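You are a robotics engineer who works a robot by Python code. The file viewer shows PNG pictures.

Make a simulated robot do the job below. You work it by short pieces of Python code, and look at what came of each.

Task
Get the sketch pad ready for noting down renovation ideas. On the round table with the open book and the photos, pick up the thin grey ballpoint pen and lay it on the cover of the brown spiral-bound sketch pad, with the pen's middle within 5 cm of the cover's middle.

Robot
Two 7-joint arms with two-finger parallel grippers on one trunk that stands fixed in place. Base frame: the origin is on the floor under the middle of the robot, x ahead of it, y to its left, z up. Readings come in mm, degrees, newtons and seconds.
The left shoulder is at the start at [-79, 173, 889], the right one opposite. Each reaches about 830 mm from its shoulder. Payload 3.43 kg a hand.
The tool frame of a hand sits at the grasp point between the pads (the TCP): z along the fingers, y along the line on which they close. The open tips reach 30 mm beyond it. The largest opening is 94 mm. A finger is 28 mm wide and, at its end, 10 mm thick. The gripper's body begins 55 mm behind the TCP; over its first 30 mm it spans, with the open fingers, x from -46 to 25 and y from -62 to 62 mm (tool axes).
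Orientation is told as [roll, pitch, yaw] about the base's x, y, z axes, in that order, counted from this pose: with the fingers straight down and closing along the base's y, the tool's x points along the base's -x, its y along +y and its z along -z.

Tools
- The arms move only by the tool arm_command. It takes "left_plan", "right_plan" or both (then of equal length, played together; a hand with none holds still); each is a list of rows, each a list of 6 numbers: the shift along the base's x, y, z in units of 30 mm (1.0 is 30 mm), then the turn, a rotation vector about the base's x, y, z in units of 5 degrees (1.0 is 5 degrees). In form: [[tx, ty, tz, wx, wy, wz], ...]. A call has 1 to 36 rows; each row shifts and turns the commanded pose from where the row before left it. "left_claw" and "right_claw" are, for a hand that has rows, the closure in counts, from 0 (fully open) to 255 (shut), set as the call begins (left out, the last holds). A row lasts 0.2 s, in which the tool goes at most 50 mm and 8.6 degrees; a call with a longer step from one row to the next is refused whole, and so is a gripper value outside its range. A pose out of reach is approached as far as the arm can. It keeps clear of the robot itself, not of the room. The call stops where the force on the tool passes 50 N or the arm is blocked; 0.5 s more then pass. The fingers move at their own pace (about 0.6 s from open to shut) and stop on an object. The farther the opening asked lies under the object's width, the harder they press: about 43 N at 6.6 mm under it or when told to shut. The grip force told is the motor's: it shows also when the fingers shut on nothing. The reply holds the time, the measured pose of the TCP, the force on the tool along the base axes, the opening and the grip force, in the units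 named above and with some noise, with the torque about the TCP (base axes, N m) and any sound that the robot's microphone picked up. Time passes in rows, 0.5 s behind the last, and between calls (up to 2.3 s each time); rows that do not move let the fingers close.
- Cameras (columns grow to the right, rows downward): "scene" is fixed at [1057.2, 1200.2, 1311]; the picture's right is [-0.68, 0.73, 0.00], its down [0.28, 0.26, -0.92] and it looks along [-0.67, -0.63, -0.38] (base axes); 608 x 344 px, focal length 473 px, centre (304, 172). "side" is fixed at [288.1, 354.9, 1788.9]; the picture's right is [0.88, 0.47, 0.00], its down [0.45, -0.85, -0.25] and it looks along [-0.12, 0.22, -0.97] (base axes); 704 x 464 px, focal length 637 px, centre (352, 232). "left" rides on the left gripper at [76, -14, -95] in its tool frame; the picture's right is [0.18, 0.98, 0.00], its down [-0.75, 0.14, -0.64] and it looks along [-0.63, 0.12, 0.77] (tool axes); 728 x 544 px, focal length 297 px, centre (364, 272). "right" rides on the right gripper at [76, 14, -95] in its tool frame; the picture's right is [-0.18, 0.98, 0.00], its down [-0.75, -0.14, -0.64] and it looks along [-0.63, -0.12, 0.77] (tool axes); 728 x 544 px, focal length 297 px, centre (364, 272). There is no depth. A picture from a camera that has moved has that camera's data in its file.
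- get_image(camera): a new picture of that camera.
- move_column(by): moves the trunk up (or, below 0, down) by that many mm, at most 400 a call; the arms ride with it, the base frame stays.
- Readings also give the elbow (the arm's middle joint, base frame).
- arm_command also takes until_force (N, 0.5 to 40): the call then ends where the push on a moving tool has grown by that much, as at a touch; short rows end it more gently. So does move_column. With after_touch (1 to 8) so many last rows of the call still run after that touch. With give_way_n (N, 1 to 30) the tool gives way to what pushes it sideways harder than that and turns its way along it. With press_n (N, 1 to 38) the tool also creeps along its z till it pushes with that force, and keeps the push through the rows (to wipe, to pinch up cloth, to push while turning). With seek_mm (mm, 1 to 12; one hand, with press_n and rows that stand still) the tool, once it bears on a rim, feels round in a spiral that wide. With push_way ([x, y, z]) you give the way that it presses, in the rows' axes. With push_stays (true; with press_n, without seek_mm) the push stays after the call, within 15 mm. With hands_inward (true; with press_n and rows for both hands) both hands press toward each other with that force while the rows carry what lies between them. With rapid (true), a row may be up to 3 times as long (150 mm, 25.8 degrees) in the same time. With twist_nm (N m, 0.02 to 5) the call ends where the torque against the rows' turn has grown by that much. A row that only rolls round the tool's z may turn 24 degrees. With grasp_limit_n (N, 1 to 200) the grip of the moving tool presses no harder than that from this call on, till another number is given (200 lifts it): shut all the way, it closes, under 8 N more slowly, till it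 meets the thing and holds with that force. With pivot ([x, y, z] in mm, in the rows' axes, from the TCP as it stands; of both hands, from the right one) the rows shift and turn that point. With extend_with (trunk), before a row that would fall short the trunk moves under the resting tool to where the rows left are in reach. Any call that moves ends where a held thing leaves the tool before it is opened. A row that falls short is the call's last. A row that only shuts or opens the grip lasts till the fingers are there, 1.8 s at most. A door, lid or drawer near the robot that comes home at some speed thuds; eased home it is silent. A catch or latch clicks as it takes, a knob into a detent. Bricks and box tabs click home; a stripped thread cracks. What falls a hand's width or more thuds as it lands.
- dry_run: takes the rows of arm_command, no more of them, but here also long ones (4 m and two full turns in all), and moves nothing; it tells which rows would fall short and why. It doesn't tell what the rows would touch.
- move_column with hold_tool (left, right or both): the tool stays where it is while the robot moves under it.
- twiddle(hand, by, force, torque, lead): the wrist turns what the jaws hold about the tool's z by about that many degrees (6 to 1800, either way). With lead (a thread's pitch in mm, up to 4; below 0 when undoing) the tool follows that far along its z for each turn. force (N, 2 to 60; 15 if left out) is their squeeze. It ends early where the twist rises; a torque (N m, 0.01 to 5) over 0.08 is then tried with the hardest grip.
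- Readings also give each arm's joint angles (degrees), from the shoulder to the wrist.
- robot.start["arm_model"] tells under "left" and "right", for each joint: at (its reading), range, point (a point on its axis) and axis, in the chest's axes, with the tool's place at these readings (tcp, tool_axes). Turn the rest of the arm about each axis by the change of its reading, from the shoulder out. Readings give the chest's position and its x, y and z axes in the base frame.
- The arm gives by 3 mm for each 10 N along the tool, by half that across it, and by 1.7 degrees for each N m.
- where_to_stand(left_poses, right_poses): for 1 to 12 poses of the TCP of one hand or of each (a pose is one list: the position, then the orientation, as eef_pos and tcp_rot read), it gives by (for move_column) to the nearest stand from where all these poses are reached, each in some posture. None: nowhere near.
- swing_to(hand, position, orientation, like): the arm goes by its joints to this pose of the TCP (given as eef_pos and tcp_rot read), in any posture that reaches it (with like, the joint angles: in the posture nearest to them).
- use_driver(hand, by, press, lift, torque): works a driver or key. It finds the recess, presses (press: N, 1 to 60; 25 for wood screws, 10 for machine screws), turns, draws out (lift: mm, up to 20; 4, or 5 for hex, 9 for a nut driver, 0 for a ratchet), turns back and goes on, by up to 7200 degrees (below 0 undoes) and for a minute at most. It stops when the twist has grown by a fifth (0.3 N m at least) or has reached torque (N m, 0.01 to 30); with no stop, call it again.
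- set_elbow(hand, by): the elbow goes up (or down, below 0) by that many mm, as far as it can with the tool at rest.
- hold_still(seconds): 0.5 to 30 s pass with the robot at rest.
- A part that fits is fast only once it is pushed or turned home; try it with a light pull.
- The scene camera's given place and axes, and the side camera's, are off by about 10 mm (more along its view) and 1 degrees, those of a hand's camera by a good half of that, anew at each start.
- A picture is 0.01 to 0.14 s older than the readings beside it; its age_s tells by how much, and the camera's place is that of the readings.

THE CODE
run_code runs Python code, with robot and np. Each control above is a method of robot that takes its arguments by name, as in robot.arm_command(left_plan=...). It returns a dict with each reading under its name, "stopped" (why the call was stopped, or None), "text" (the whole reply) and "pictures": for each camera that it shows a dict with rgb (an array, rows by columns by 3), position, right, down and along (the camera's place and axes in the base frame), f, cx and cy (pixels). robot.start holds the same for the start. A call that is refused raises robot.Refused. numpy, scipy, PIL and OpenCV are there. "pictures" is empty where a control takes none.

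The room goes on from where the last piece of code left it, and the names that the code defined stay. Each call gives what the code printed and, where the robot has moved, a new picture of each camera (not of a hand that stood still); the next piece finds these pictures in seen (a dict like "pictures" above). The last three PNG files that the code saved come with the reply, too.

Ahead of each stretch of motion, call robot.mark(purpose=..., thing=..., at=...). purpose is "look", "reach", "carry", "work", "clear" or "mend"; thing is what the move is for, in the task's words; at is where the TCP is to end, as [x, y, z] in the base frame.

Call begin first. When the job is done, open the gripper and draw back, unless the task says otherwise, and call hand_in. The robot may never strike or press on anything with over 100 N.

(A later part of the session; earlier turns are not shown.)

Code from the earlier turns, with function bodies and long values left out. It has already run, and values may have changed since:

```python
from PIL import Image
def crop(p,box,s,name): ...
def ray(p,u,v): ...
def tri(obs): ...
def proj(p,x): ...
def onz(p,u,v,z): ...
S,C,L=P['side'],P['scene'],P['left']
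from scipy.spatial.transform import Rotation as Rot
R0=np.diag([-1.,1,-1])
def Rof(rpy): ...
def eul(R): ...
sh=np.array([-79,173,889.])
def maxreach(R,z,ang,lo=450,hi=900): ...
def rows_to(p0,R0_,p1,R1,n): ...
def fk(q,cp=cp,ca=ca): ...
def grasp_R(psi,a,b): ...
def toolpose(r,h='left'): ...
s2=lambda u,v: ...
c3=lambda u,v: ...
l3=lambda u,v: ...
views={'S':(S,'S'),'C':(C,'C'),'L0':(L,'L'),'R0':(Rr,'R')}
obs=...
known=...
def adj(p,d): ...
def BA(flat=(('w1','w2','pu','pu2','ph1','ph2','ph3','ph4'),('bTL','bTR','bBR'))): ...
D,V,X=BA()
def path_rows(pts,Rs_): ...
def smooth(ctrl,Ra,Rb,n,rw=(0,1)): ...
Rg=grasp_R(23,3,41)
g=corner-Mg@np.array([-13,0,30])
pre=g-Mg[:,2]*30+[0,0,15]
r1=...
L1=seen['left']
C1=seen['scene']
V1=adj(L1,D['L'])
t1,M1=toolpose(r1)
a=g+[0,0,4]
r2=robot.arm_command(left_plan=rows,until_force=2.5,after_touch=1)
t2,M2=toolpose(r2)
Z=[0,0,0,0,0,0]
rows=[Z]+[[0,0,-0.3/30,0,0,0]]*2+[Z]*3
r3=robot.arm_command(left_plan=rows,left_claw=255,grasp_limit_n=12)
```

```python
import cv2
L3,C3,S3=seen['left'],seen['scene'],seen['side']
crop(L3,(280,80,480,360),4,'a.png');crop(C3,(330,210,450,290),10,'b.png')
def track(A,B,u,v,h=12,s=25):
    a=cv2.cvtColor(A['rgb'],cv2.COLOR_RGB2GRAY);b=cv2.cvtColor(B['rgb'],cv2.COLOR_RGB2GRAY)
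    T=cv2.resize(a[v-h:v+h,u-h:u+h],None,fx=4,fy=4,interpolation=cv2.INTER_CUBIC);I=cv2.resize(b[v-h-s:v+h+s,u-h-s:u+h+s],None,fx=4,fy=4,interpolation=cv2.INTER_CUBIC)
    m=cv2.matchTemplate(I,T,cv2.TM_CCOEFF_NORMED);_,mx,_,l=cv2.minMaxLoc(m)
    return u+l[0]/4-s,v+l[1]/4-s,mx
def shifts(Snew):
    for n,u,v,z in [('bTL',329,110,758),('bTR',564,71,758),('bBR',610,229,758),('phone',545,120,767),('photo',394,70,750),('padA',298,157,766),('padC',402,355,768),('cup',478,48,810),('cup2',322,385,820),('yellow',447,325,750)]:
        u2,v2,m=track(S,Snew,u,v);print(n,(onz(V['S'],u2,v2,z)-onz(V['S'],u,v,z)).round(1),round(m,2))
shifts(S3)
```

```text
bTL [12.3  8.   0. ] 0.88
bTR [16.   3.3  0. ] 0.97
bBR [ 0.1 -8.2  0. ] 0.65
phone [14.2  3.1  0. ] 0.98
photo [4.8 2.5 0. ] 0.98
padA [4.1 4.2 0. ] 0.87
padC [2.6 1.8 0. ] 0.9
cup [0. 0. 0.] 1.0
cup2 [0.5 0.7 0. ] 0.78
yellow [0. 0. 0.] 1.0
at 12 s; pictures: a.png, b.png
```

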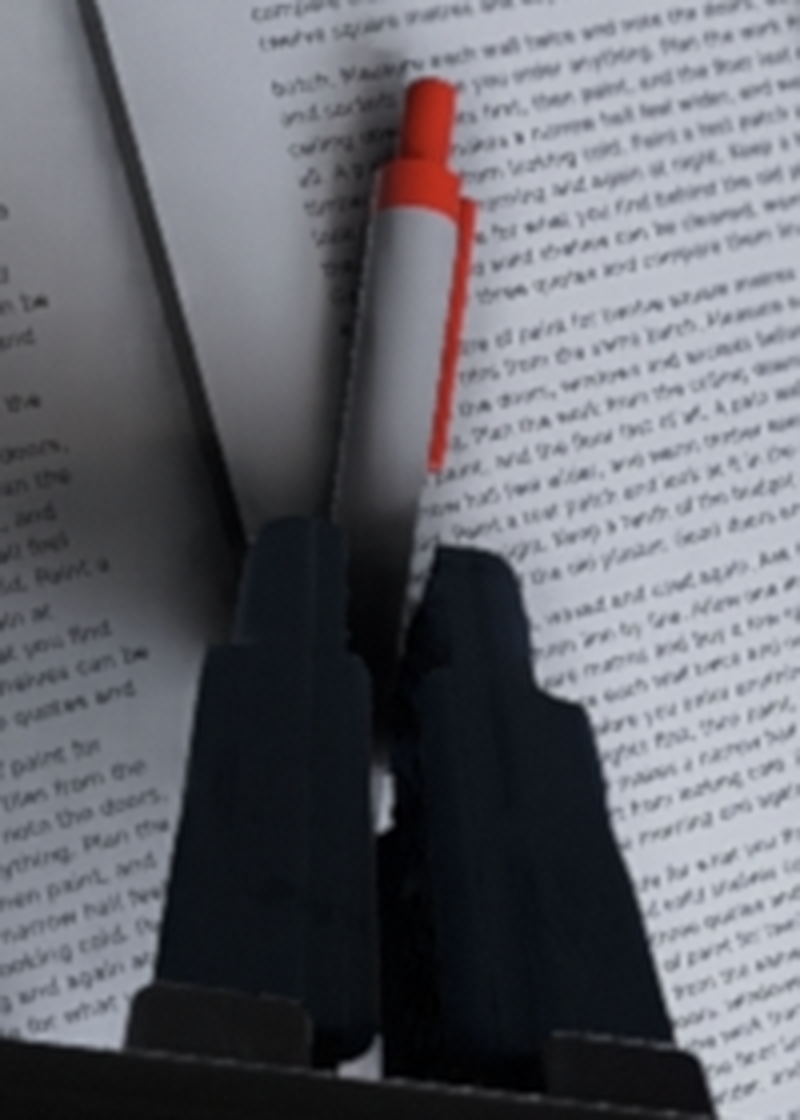

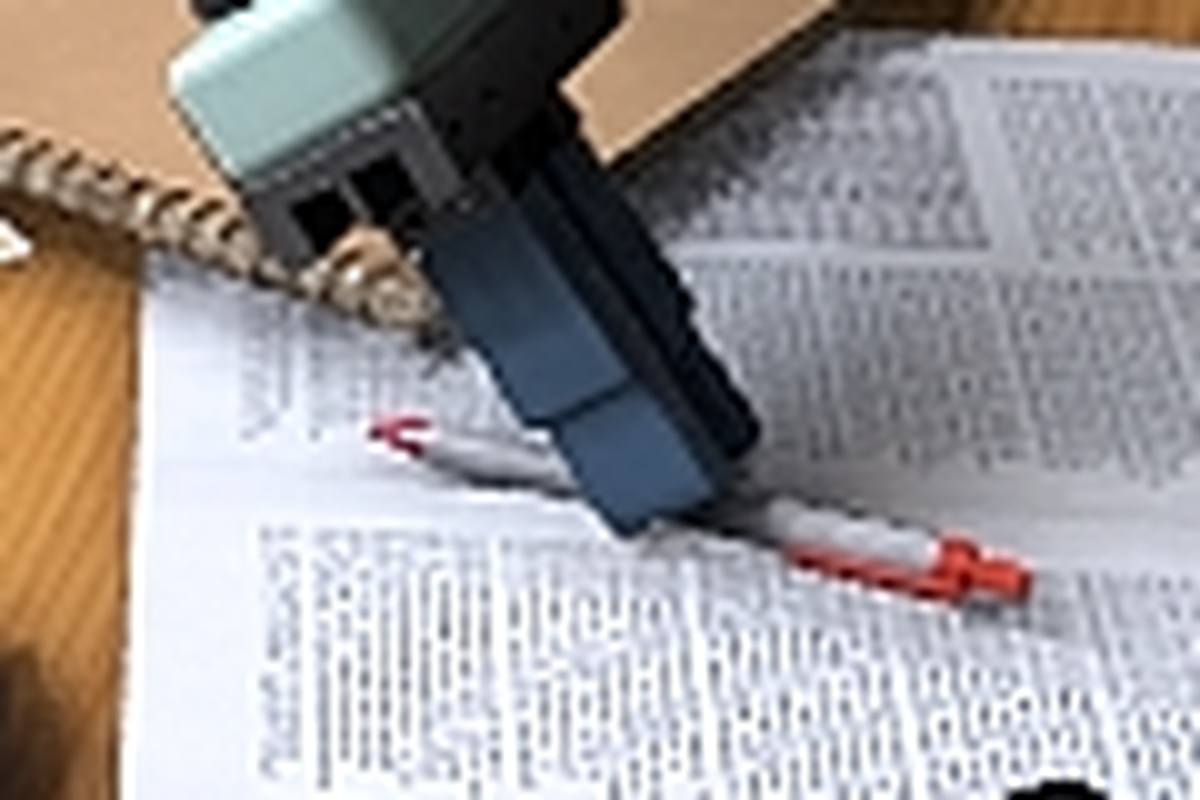

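```python
t3,M3=toolpose(r3);R3=Rof(r3['left_tcp_rot']);V3=adj(L3,D['L'])
btn=tri([(V3,280+432/4,80+82/4),(V['C'],330+103,210+58.2)]);print(btn);btn=btn[0]
tip=onz(V['C'],330+35.2,210+42.6,763.8);print(tip,np.linalg.norm(btn-tip))
ax=(btn-tip)/np.linalg.norm(btn-tip);mid=btn-ax*73
mid_t=M3.T@(mid-t3);ax_t=M3.T@ax;print(mid_t,ax_t)
Pc=np.array([X[k] for k in 'ABCD'])+[3,3,0];cen=Pc.mean(0)
nrm=np.linalg.svd(Pc-cen)[2][2];nrm*=np.sign(nrm[2]);print(cen,nrm,np.degrees(np.arctan2(-nrm[1],-nrm[0])))
th=np.radians(54);e=np.array([np.cos(th),np.sin(th),0]);e-=nrm*(e@nrm);e/=np.linalg.norm(e)
yt=np.array([0,1.,0]);yt-=ax_t*(yt@ax_t);yt/=np.linalg.norm(yt)
Ft=np.array([yt,ax_t,np.cross(yt,ax_t)]).T;Fw=np.array([np.cross(e,nrm),e,nrm]).T
Mp=Fw@Ft.T;Rp=Rot.from_matrix(Mp@R0)
place=cen+nrm*5.8-Mp@mid_t;hover=place+[0,0,14]
print(place,eul(Rp))
rows,pts=smooth([t3,t3+[0,0,45],t3+[-15,-30,100],hover+[0,0,65],hover],R3,Rp,16,rw=(0.2,0.95))
print(np.round(pts))
d=robot.dry_run(left_plan=rows+rows_to(hover,Rp,place,Rp,2))['text'];print(d)
if d.startswith('every') and abs(np.linalg.norm(btn-tip)-146)<6:
    robot.mark(purpose='carry',thing='thin grey ballpoint pen',at=place.round(1).tolist())
    r4=robot.arm_command(left_plan=rows);print(r4['text'])
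```

```text
(array([293.4, 841.3, 766.8]), [0.0, 0.0])
[334.52253008 704.39080435 763.8       ] 142.9831819938183
[-5.28756663  4.43544781 32.07652566] [ 0.76919298 -0.06701087  0.63549327]
[159.52337735 564.29740551 767.23593187] [-0.03380436 -0.03861819  0.99868208] 48.80278379693091
[144.5097456  553.28795563 800.24314674] [0.1, 42.5, -129.8]
[[312. 754. 793.]
 [312. 753. 795.]
 [312. 753. 801.]
 [311. 752. 810.]
 [309. 748. 821.]
 [303. 740. 834.]
 [292. 726. 847.]
 [276. 706. 857.]
 [254. 680. 864.]
 [229. 650. 867.]
 [204. 620. 864.]
 [181. 594. 857.]
 [163. 574. 847.]
 [151. 561. 836.]
 [146. 555. 825.]
 [145. 553. 817.]
 [145. 553. 814.]]
every row is in reach
t: 13.9
left_eef_pos: [232.9, 656.2, 863.5]
left_tcp_rot: [2.7, 42.0, -99.4]
left_contact_force: [0.3, 0.9, 0.3]
left_ft_torque: [-0.02, 0.01, -0.04]
left_grip_width: 0.0
left_finger_force: 4.3
left_joint angles: [35.0, 5.9, -12.8, 96.5, -53.3, 25.3, -108.6]
left_elbow: [25.9, 325.2, 1158.1]
right_eef_pos: [363.9, 28.9, 967.6]
right_tcp_rot: [0.1, 0.0, 0.0]
right_contact_force: [0.8, -0.6, -0.5]
right_ft_torque: [0.0, 0.02, -0.04]
right_grip_width: 93.8
right_finger_force: 0.0
right_joint angles: [-38.0, 30.0, 3.0, 64.7, -23.9, 89.8, 39.6]
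right_elbow: [122.5, -148.7, 1141.3]
left joints allow a turn about the tool's z of: [60.0, -360.0]
trunk travel left (down, up): [-164.0, 171.0]
chest position: [-108.6, -0.3, 895.0]
chest axes: [[0.9809, 0.0, -0.1947], [-0.0001, 1.0, -0.0002], [0.1947, 0.0002, 0.9809]]
stopped in row 9 (left hand): the held thing left the tool; the commanded pose is now the measured one
at 14 s; pictures: scene, left, side
```

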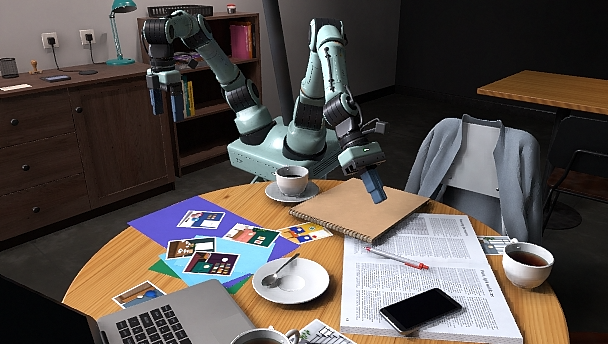

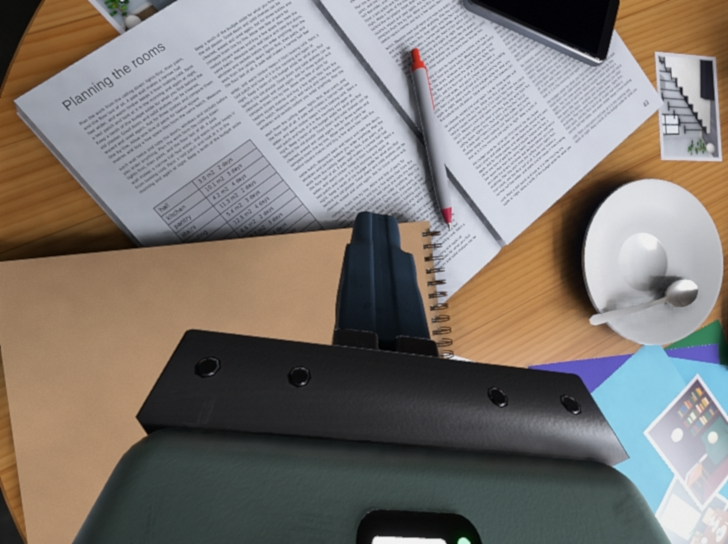

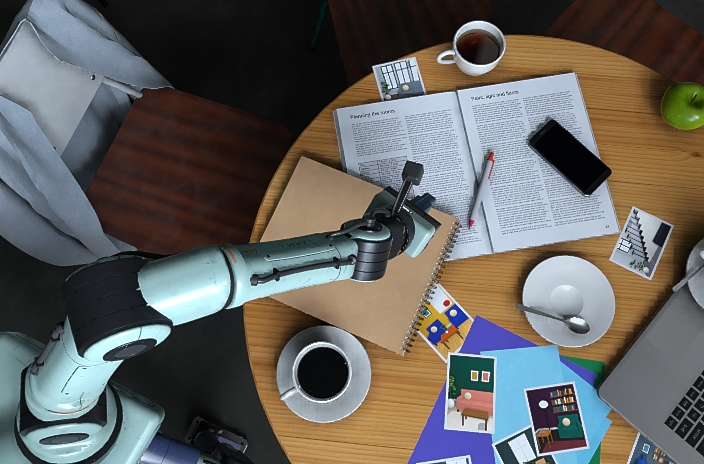

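```python
L4,C4,S4=seen['left'],seen['scene'],seen['side']
crop(L4,(360,20,540,270),5,'a.png');crop(C4,(330,210,450,290),10,'b.png');crop(S4,(430,135,530,265),8,'c.png')
shifts(S4)
```

```text
bTL [12.3  8.   0. ] 0.88
bTR [15.8  3.7  0. ] 0.97
bBR [ 0.1 -8.2  0. ] 0.65
phone [14.2  3.1  0. ] 0.98
photo [4.8 2.5 0. ] 0.98
padA [4.1 4.2 0. ] 0.87
padC [3.1 1.6 0. ] 0.9
cup [0. 0. 0.] 1.0
cup2 [0.5 1.5 0. ] 0.76
yellow [0. 0. 0.] 1.0
at 14 s; pictures: a.png, b.png, c.png
```

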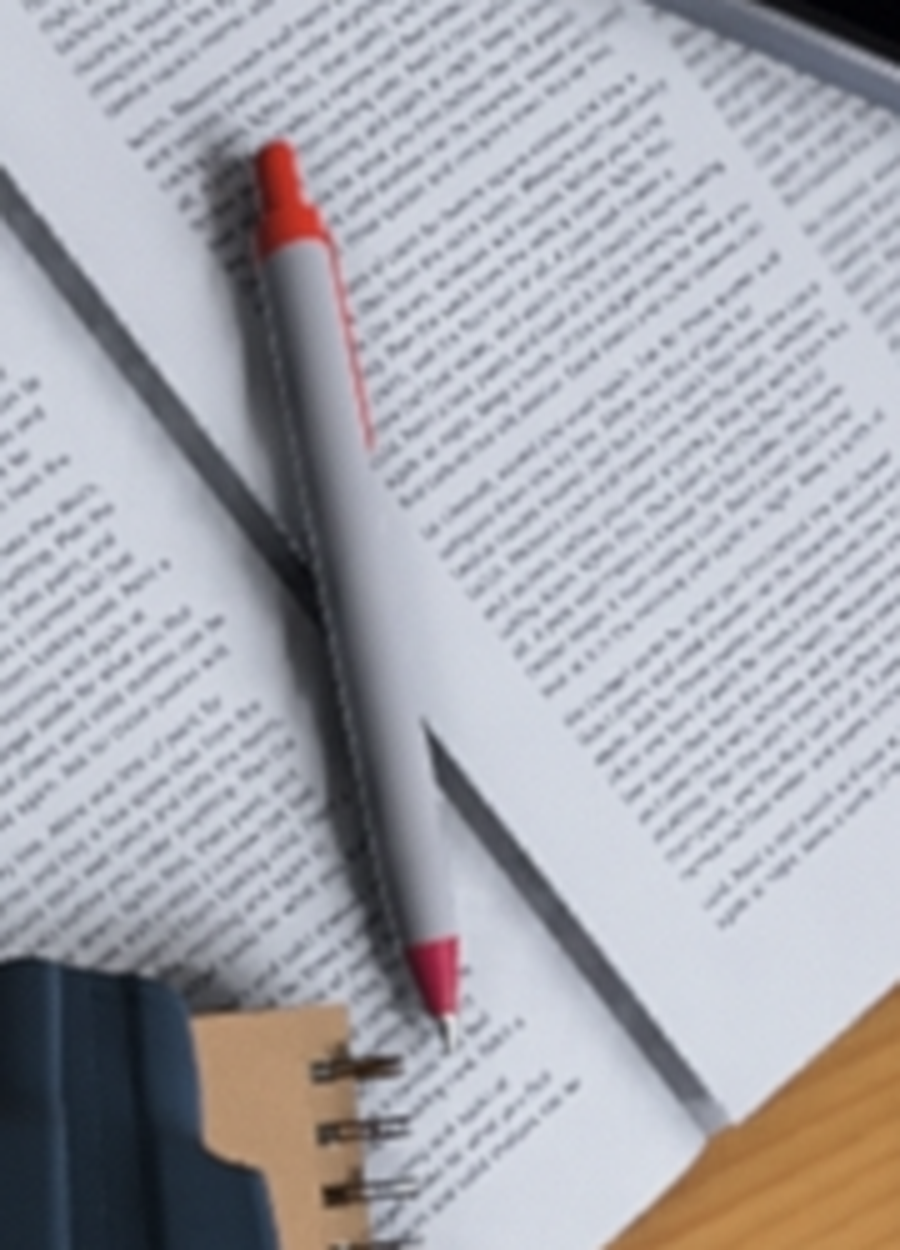

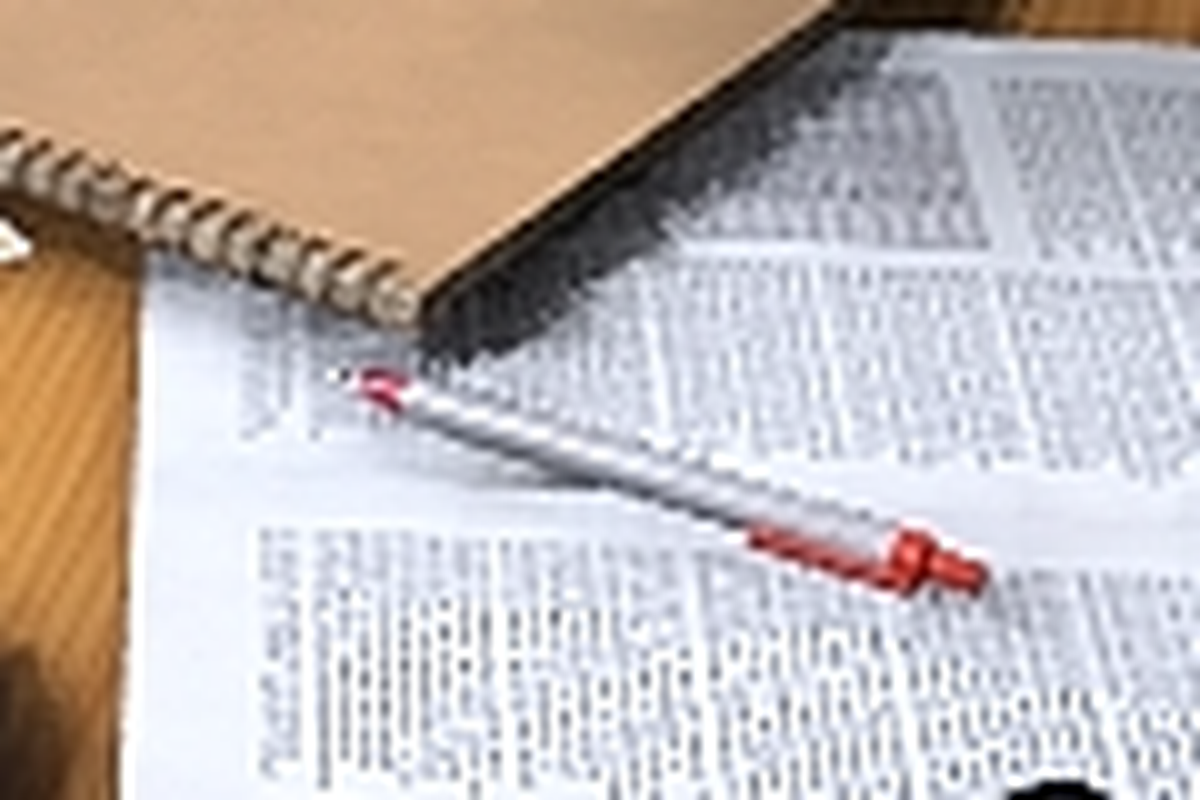

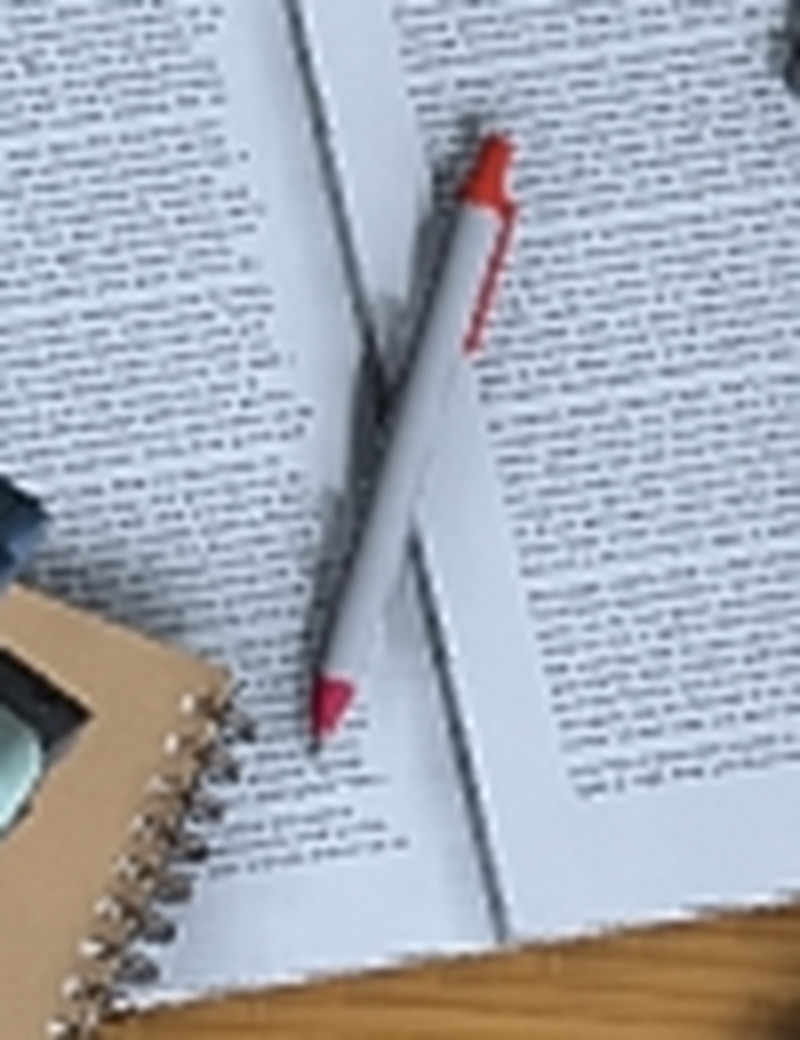

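```python
views.update({'L1':(L1,'L'),'L3':(L3,'L'),'L4':(L4,'L')})
obs['tip']['L1']=(388.3,329.3);obs['btn']['L1']=(331.8,104.6);obs['bBR']['L1']=(633,290.5)
l4=lambda u,v:(360+u/5,20+v/5);c4=lambda u,v:(330+u/10,210+v/10);s4=lambda u,v:(430+u/8,135+v/8)
obs['tip4']={'L4':l4(451,1053),'S':s4(313,757),'C':c4(328,372)}
obs['cone4']={'L4':l4(432,942),'S':s4(335,680),'C':c4(402,393)}
obs['col4']={'L4':l4(293,243),'S':s4(482,204),'C':c4(897,553)}
obs['btn4']={'L4':l4(273,145),'S':s4(500,135),'C':c4(985,578)}
obs['B4']={'L4':l4(346,1006),'S':s4(233,668),'C':c4(421,293)}
known+= [('C',t1+M1@[-13,30,30],(330+408/8,170+633/8)),('C',t1+M1@[13,-29,30],(330+568/8,170+497/8))]
D,V,X=BA()
V3,V4=V['L3'],V['L4']
from scipy.ndimage import map_coordinates,uniform_filter,gaussian_filter
def ortho(p,xs,ys,z,blur=0):
    G=cv2.cvtColor(p['rgb'],cv2.COLOR_RGB2GRAY).astype(float)
    if blur:G=gaussian_filter(G,blur)
    Xg,Yg=np.meshgrid(xs,ys);d=np.stack([Xg,Yg,np.full_like(Xg,z)],-1)-p['position'];w=d@p['along']
    u=p['cx']+p['f']*(d@p['right'])/w;v=p['cy']+p['f']*(d@p['down'])/w
    return map_coordinates(G,[v-.5,u-.5],order=1)
xs=np.arange(200,420,.5);ys=np.arange(690,880,.5);zs=np.arange(750,770,.25);sc=[]
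for z in zs:
    a=ortho(V3,xs,ys,z,.8);b=ortho(V4,xs,ys,z)
    a=a-gaussian_filter(a,6);b=b-gaussian_filter(b,6)
    sc.append(gaussian_filter(a*b,7)/np.sqrt(gaussian_filter(a*a,7)*gaussian_filter(b*b,7)+1e-6))
sc=np.array(sc);H=zs[sc.argmax(0)];Q=sc.max(0)
g1=onz(V['S'],*s4(504,940),755);g2=onz(V['S'],*s4(290,0),755);gd=(g2-g1)/np.linalg.norm(g2-g1);gn=np.array([gd[1],-gd[0],0]);print(g1,g2,gn)
Xg,Yg=np.meshgrid(xs,ys);dist=(Xg-g1[0])*gn[0]+(Yg-g1[1])*gn[1]
for s in range(-80,100,5):
    m=(abs(dist-s)<2.5)&(Q>.7)
    if m.sum()>20:print(s,m.sum(),np.percentile(H[m],[25,50,75]))
for n in ('tip4','cone4','col4','btn4'):print(n,(X[n]-g1)@gn)
for y in (-14,-5,5,14):
    c=t3+M3@[-13,y,30];print(y,c,(c-g1)@gn)
```

```text
S [-11.2   -2.11  -1.49   0.38  -0.02   0.52]
C [ 2.66 -2.26  1.79 -0.18  0.02  0.3 ]
L [-3.86 -3.04 -1.63  0.28  0.04 -0.09]
R [-5.33 -0.3   2.06  0.1   0.   -0.27]
A [  2.7 670.9 766. ] {'S': [0.5, -0.1], 'C': [-0.7, -0.1], 'L0': [0.1, -0.2]}
B [289.8 693.  776.2] {'S': [0.1, 0.8], 'C': [0.5, -0.2], 'L0': [0.2, -0.0]}
C [309.7 451.5 767.5] {'S': [-0.3, 0.0], 'C': [-0.4, 0.0], 'L0': [0.3, 0.1]}
D [ 21.4 430.2 757.2] {'S': [-0.2, -0.7], 'C': [-0.1, 0.7], 'L0': [-0.3, 0.2]}
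bTL [  5.4 776.7 757.7] {'S': [-0.0, 0.3], 'C': [0.3, 0.2], 'L0': [0.0, -0.0]}
bTR [ 345.6 1041.1  757.5] {'S': [0.3, -0.1], 'C': [-0.4, 0.0], 'L0': [0.3, -0.3]}
bBR [529.  803.6 757.2] {'S': [0.9, -1.0], 'C': [-0.0, -0.3], 'L1': [-0.2, 0.2]}
gT [176.4 910.4 755.6] {'S': [-0.0, -0.0], 'L0': [-0.0, 0.0]}
gB [358.1 673.9 752.6] {'S': [0.1, -0.5], 'L0': [-0.5, -0.1]}
w1 [ 27.8 891.2 749.1] {'S': [0.1, 0.0], 'L0': [0.0, -0.1]}
w2 [ 88.9 945.  748.8] {'S': [-0.2, -0.0], 'L0': [0.0, 0.2]}
pu [391.  569.  748.9] {'S': [-0.1, -0.0], 'C': [-0.2, -0.0], 'L0': [0.1, 0.1]}
pu2 [392.9 180.  749. ] {'C': [-1.0, 0.0], 'R0': [0.1, -0.2]}
ph1 [472.6 367.2 748.8] {'C': [-1.0, -0.2], 'S': [0.1, -0.0], 'R0': [0.1, -0.2]}
ph2 [461.5 237.5 749.5] {'C': [0.7, 0.5], 'R0': [-0.2, 0.1]}
ph3 [530.  288.3 748.6] {'C': [0.2, -0.4], 'R0': [0.0, 0.2]}
ph4 [403.7 317.7 749.6] {'C': [0.1, 0.5], 'R0': [-0.1, -0.0]}
tip [352.  710.9 763. ] {'S': [0.1, -0.6], 'C': [-0.2, 0.4], 'L0': [-0.5, 0.5], 'L1': [-0.2, -0.0]}
btn [266.9 829.7 763.6] {'S': [0.3, 0.1], 'C': [-0.2, 0.1], 'L1': [-0.1, -0.1]}
tip4 [318.  689.  762.4] {'L4': [0.2, -0.1], 'S': [-0.5, 0.5], 'C': [0.7, 0.1]}
cone4 [315.3 706.6 763.3] {'L4': [0.1, 0.0], 'S': [-0.2, 0.2], 'C': [0.6, 0.1]}
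col4 [298.2 817.8 764.8] {'L4': [0.3, 0.1], 'S': [-0.4, -0.0], 'C': [1.0, -0.0]}
btn4 [295.7 833.8 764.4] {'L4': [-0.0, -0.2], 'S': [-0.2, 0.3], 'C': [-0.1, 0.1]}
B4 [295.4 694.7 775.1] {'L4': [-0.0, -0.3], 'S': [-0.1, 0.6], 'C': [-0.1, -0.1]}
[('L0', [0.4, 1.2]), ('L0', [1.0, 0.0]), ('L0', [-1.0, -0.1]), ('L0', [-0.1, -0.8]), ('R0', [0.4, -0.1]), ('R0', [0.0, 0.6]), ('R0', [-0.7, 0.7]), ('R0', [-0.1, -0.8]), ('C', [0.7, -0.2]), ('C', [-0.1, -0.4]), ('C', [0.2, -0.7]), ('C', [-0.8, -0.7]), ('C', [0.3, -0.5]), ('C', [0.0, 0.1])]
[370.60053954 675.02154393 755.        ] [241.9313211  846.73060578 755.        ] [0.80025177 0.59966416 0.        ]
-80 1445 [754.   754.25 754.25]
-75 1595 [754.   754.25 754.25]
-70 1839 [754.25 754.5  754.5 ]
-65 2059 [754.  754.5 754.5]
-60 2130 [754.25 754.5  754.5 ]
-55 2209 [754.25 754.5  754.75]
-50 2538 [754.25 754.5  754.75]
-45 2605 [754.25 754.75 755.  ]
-40 2813 [750.25 754.75 755.  ]
-35 2906 [750.   754.75 755.  ]
-30 2571 [754. 755. 755.]
-25 2419 [754.5  755.   755.25]
-20 2551 [754.75 755.   755.25]
-15 2482 [754.75 755.   755.25]
-10 2158 [754.25 754.75 755.  ]
-5 2138 [754.75 755.25 755.75]
0 2185 [756.   756.   756.25]
5 2038 [756.   756.25 756.25]
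10 1610 [756.25 756.25 756.5 ]
15 1395 [755.   756.25 756.75]
20 1437 [754.5 756.  757. ]
25 1476 [754.25 756.25 757.25]
30 1048 [751.75 756.25 757.  ]
35 762 [750.5  751.25 751.75]
40 1088 [751.   751.75 757.25]
45 1412 [751.   757.   758.25]
50 2511 [750.5  757.5  758.75]
55 2864 [750.5  756.75 758.25]
60 3192 [750.75 751.5  758.5 ]
65 3234 [750.5  751.5  758.75]
70 2958 [750.25 751.   759.25]
75 2759 [750.25 755.5  759.75]
80 2817 [750.25 751.   759.25]
85 2537 [750.25 751.   759.25]
90 2338 [750.5  751.75 759.75]
95 2462 [750.25 751.   760.25]
tip4 -33.74446918865085
cone4 -25.299877760072484
col4 27.682969782788696
btn4 35.28114550991787
-14 [298.20451673 760.35106303 760.86131138] -6.765991285349778
-5 [306.96949836 762.34401063 761.31215159] 1.4433000327356498
5 [316.70836683 764.55839685 761.81308517] 10.56473483060825
14 [325.47334846 766.55134444 762.26392539] 18.774026148693643
at 14 s; pictures: none, as the robot has not moved
```

```python
def avg(cam,n=6):
    ims=[robot.get_image(camera=cam)['pictures'][cam] for _ in range(n)]
    p=dict(ims[0]);p['rgb']=np.mean([i['rgb'] for i in ims],0).round().astype(np.uint8)
    for k in ('position','right','down','along'):p[k]=np.mean([i[k] for i in ims],0)
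    return p
C5=adj(avg('scene'),D['C']);L5=adj(avg('left'),D['L']);S5=adj(avg('side'),D['S'])
def ortho2(p,ss,tt,z):
    G=cv2.cvtColor(p['rgb'],cv2.COLOR_RGB2GRAY).astype(float)
    Sg,Tg=np.meshgrid(ss,tt);Pw=g1+Sg[...,None]*gn+Tg[...,None]*gd;Pw[...,2]=z
    d=Pw-p['position'];w=d@p['along']
    return map_coordinates(G,[p['cy']+p['f']*(d@p['down'])/w-.5,p['cx']+p['f']*(d@p['right'])/w-.5],order=1)
for nm,s0,s1_,t0_,t1_ in [('L far',-190,-120,190,280),('L mid',-125,-60,150,280),('L near',-60,-8,150,280),('L near b',-50,-8,8,35),('R near',6,60,10,110),('R near t',6,60,190,280),('R mid',60,120,10,110),('R far',120,200,10,60)]:
    ss=np.arange(s0,s1_,.5);tt=np.arange(t0_,t1_,.5);out=[]
    for B in (L5,S5):
        r=[]
        for z in zs:
            a=gaussian_filter(ortho2(C5,ss,tt,z),2);b=gaussian_filter(ortho2(B,ss,tt,z),(3,4))
            a-=gaussian_filter(a,20);b-=gaussian_filter(b,20)
            r.append((a*b).sum()/np.sqrt((a*a).sum()*(b*b).sum()))
        out.append((float(zs[np.argmax(r)]),round(max(r),2)))
    print(nm,out)
# pen width
for f_ in (.1,.3,.5,.9):
    c=X['cone4']*(1-f_)+X['col4']*f_;u,v=proj(L5,c);dep=(c-L5['position'])@L5['along']
    print(f_,round(dep/297.2,3),L5['rgb'][int(v),int(u)-14:int(u)+15,2].tolist())
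im=Image.fromarray(C3['rgb']).crop((365,235,425,280)).resize((1200,900),Image.BICUBIC)
from PIL import ImageDraw
dr=ImageDraw.Draw(im)
for y in (4.85,14.85):
    q=[tuple((proj(V['C'],t3+M3@[x,y,z])-[365,235])*20) for x,z in [(-14,0),(-14,30),(14,30),(14,0)]];dr.line(q,fill=(0,255,0) if y<10 else (255,255,0),width=2)
im.save('a.png')
crop(L5,(470,210,540,270),12,'b.png');crop(C5,(330,200,540,344),6,'c.png')
```

```text
L far [(757.0, np.float64(0.9)), (757.75, np.float64(0.88))]
L mid [(756.75, np.float64(0.87)), (757.5, np.float64(0.25))]
L near [(750.0, np.float64(0.04)), (756.75, np.float64(0.69))]
L near b [(756.0, np.float64(0.85)), (755.5, np.float64(0.85))]
R near [(757.5, np.float64(0.53)), (757.75, np.float64(0.55))]
R near t [(750.25, np.float64(0.1)), (758.0, np.float64(0.84))]
R mid [(757.5, np.float64(0.63)), (757.5, np.float64(0.61))]
R far [(757.75, np.float64(0.46)), (756.75, np.float64(0.47))]
0.1 0.799 [81, 62, 50, 45, 41, 47, 62, 56, 50, 56, 72, 87, 102, 119, 133, 146, 156, 165, 173, 177, 179, 186, 188, 188, 186, 184, 181, 179, 177]
0.3 0.798 [54, 42, 36, 33, 34, 52, 68, 60, 58, 68, 82, 96, 113, 127, 139, 150, 160, 168, 174, 179, 162, 106, 128, 177, 190, 191, 192, 194, 196]
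0.5 0.796 [32, 23, 23, 21, 21, 42, 67, 56, 47, 55, 73, 91, 106, 122, 135, 146, 156, 164, 171, 176, 178, 182, 184, 185, 188, 190, 192, 194, 196]
0.9 0.793 [84, 69, 63, 57, 47, 54, 75, 64, 55, 62, 76, 89, 104, 120, 133, 142, 152, 160, 167, 173, 168, 137, 142, 168, 174, 161, 162, 180, 192]
at 14 s; pictures: a.png, b.png, c.png
```

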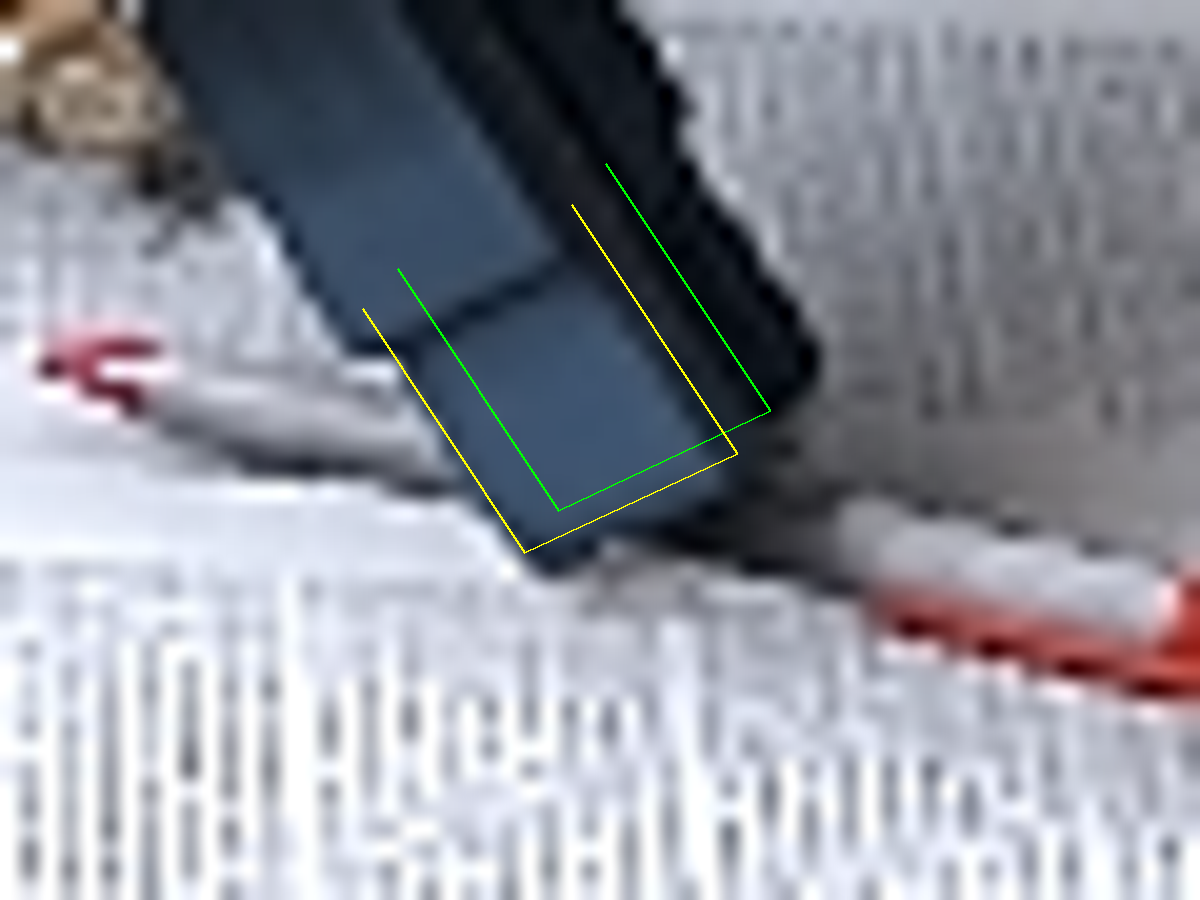

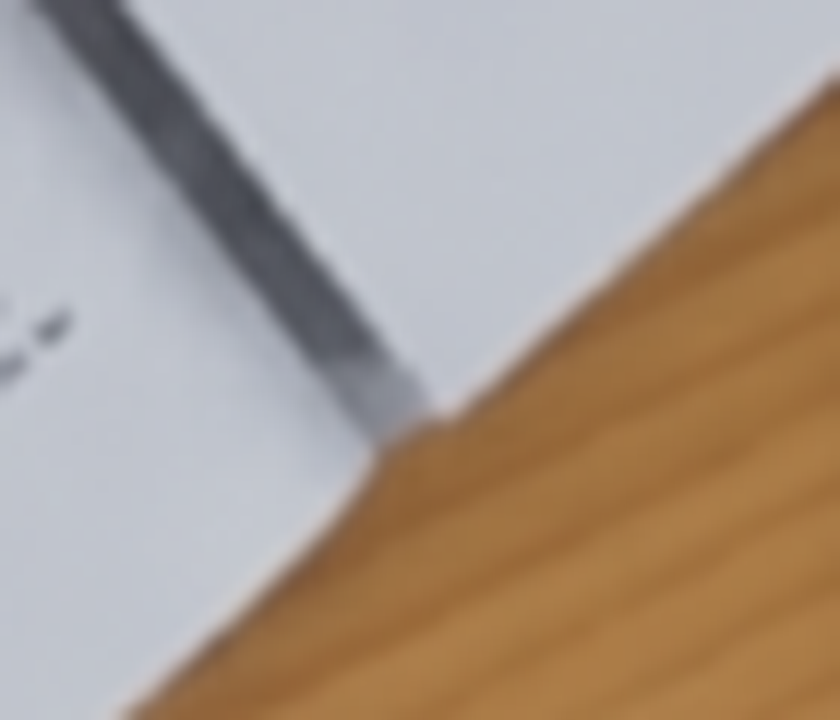

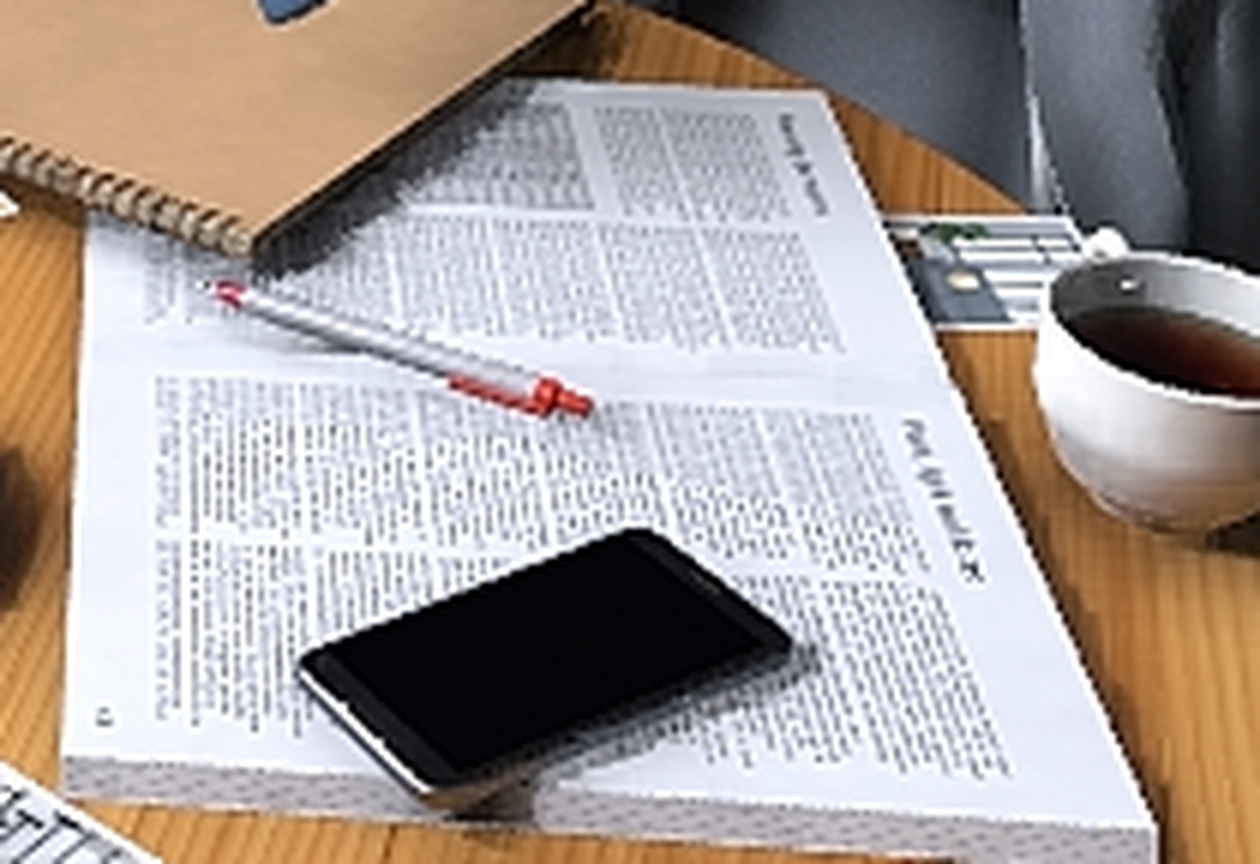

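```python
pen=(X['tip4']+X['btn4'])/2;pd=X['btn4']-X['tip4'];pd[2]=0;pd/=np.linalg.norm(pd);ang=np.degrees(np.arctan2(pd[1],pd[0]));print(pen,ang)
Rg=Rof([0,38.5,ang-180]);Mg=Rg.as_matrix()@R0
corner=pen.copy();corner[2]=759.3
g=corner-Mg@np.array([-13,0,30]);pre=g+[0,0,16]-pd*5
print(g,np.linalg.norm(g-205*Mg[:,2]-sh),np.linalg.norm(pre-205*Mg[:,2]-sh))
t4,M4=toolpose(r4);R4=Rof(r4['left_tcp_rot'])
rows,pts=smooth([t4,pre-pd*25+[-5,0,40],pre],R4,Rg,9)
d=robot.dry_run(left_plan=rows+rows_to(pre,Rg,g-[0,0,4],Rg,4))['text'];print(d)
if d.startswith('every'):
    robot.mark(purpose='mend',thing='thin grey ballpoint pen',at=g.round(1).tolist())
    r5=robot.arm_command(left_plan=rows,left_claw=195);print(r5['text'])
```

```text
[306.82828806 761.40688928 763.40304932] 98.75318059070513
[308.1220365  753.00437303 790.87093498] 612.5041731552935 611.2028477674929
every row is in reach
t: 16.3
left_eef_pos: [309.3, 748.1, 806.0]
left_tcp_rot: [-0.1, 38.4, -81.2]
left_contact_force: [0.1, 0.2, -1.0]
left_ft_torque: [0.0, 0.02, -0.02]
left_grip_width: 22.2
left_finger_force: 0.0
left_joint angles: [40.8, 43.4, -8.5, 36.0, -34.5, 57.4, -115.5]
left_elbow: [129.2, 401.9, 991.5]
right_eef_pos: [363.7, 28.8, 967.8]
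right_tcp_rot: [0.1, 0.0, 0.0]
right_contact_force: [0.1, 0.0, -0.3]
right_ft_torque: [-0.01, 0.03, -0.01]
right_grip_width: 93.8
right_finger_force: 0.1
right_joint angles: [-38.0, 30.0, 3.0, 64.7, -23.9, 89.8, 39.6]
right_elbow: [122.5, -148.7, 1141.3]
left joints allow a turn about the tool's z of: [60.0, -300.0]
trunk travel left (down, up): [-164.0, 171.0]
chest position: [-108.7, -0.4, 895.0]
chest axes: [[0.9809, 0.0, -0.1945], [0.0, 1.0, 0.0], [0.1945, 0.0, 0.9809]]
at 16 s; pictures: scene, left, side
```

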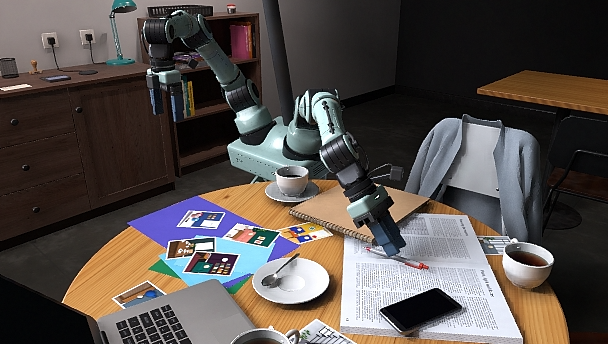

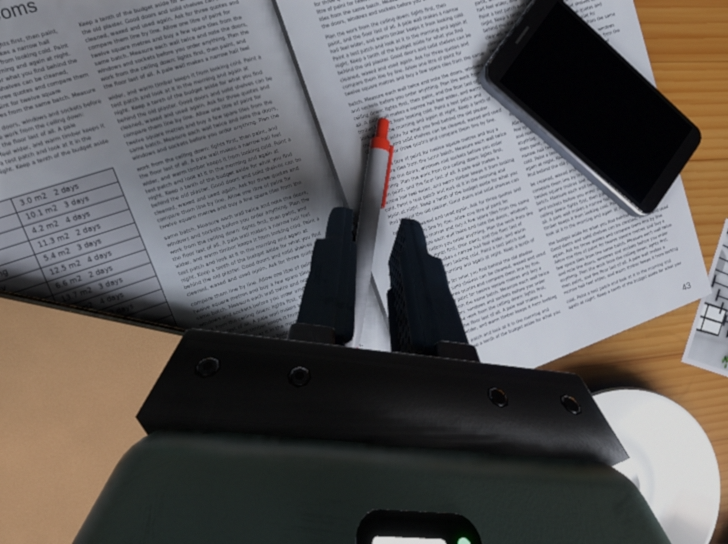

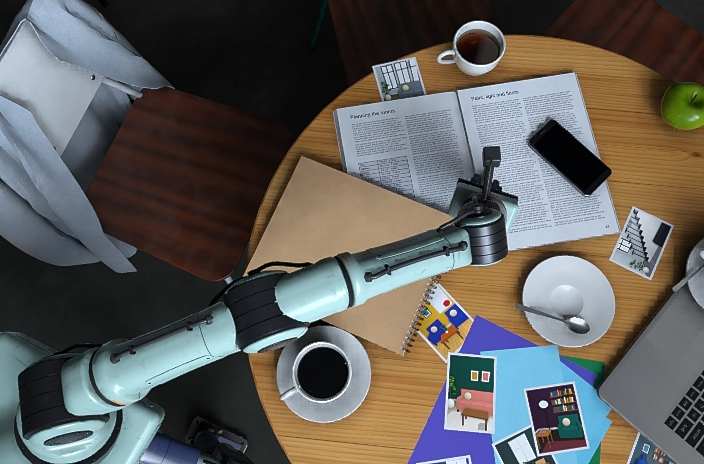

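```python
L6=adj(avg('left'),D['L']);C6=adj(avg('scene'),D['C']);t5,M5=toolpose(r5)
def overlay(p,box,s,lines,name,gamma=1):
    a=(255*(p['rgb']/255.)**gamma).astype(np.uint8)
    im=Image.fromarray(a).crop(box);im=im.resize((im.width*s,im.height*s),Image.BICUBIC);dr=ImageDraw.Draw(im)
    for pts_,col in lines: dr.line([tuple((proj(p,x)-box[:2])*s) for x in pts_],fill=col,width=1)
    im.save(name)
def fing(t,M,y): return [t+M@[x,y,z] for x,z in [(-13.5,0),(-13.5,30),(13.5,30),(13.5,0)]]
lines=[([X['tip4'],X['btn4']],(0,0,255))]+[(fing(t5,M5,y),(0,255,0)) for y in (-11.1,11.1)]+[(fing(g,Mg,y),(255,255,0)) for y in (-11.1,11.1)]
overlay(L6,(290,100,460,360),5,lines,'a.png',.6);overlay(C6,(360,225,435,280),16,lines[:3],'b.png',.7)
```

```text
at 16 s; pictures: a.png, b.png
```

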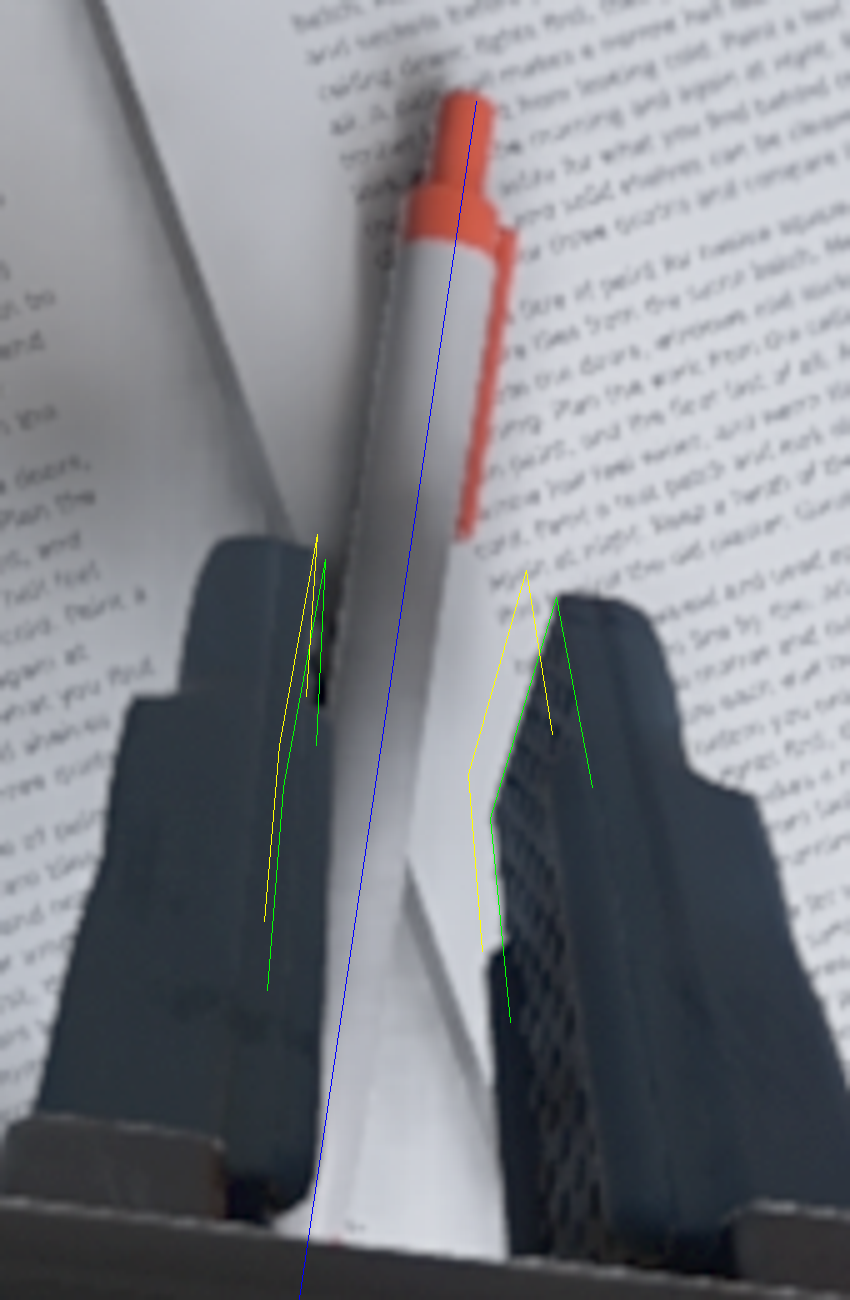

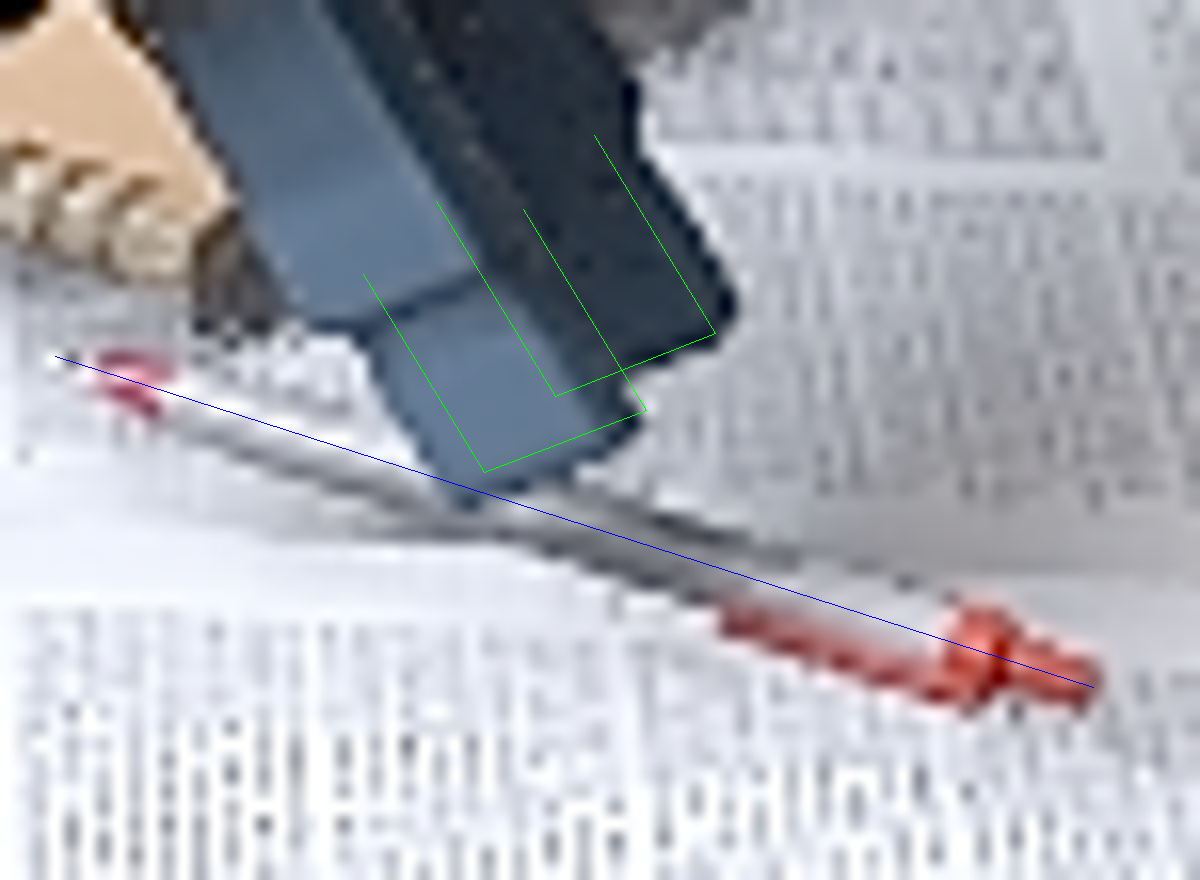

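```python
g=g-Mg[:,1]*0.6
rows=rows_to(pre,Rg,g+[0,0,3],Rg,4)+[[0,0,-0.8/30,0,0,0]]*11+[[0,0,0.4/30,0,0,0]]
robot.mark(purpose='mend',thing='thin grey ballpoint pen',at=g.round(1).tolist())
r6=robot.arm_command(left_plan=rows,until_force=2.5,after_touch=1);print(r6['text'])
t6,M6=toolpose(r6)
for y in (-11,0,11):print(y,t6+M6@[-13,y,30])
```

```text
t: 19.5
left_eef_pos: [308.4, 753.1, 792.2]
left_tcp_rot: [-0.1, 38.4, -81.2]
left_contact_force: [-0.4, 0.4, 0.1]
left_ft_torque: [0.04, 0.0, -0.01]
left_grip_width: 22.2
left_finger_force: 0.2
left_joint angles: [41.5, 45.2, -8.5, 35.0, -34.4, 56.5, -115.3]
left_elbow: [125.2, 404.7, 978.9]
right_eef_pos: [363.6, 28.7, 967.8]
right_tcp_rot: [0.1, 0.0, 0.0]
right_contact_force: [-0.9, 0.0, 0.0]
right_ft_torque: [0.02, 0.0, 0.03]
right_grip_width: 93.8
right_finger_force: 0.0
right_joint angles: [-38.0, 30.0, 3.0, 64.7, -23.9, 89.8, 39.6]
right_elbow: [122.5, -148.7, 1141.3]
left joints allow a turn about the tool's z of: [60.0, -300.0]
a touch in row 10; it went on from row 16
trunk travel left (down, up): [-164.0, 171.0]
chest position: [-108.8, -0.5, 895.0]
chest axes: [[0.9809, 0.0, -0.1944], [0.0, 1.0, 0.0001], [0.1944, -0.0001, 0.9809]]
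-11 [296.1874072  759.74432565 760.62935677]
0 [307.05607846 761.43895208 760.61431095]
11 [317.92474972 763.13357852 760.59926512]
at 19 s; pictures: scene, left, side
```

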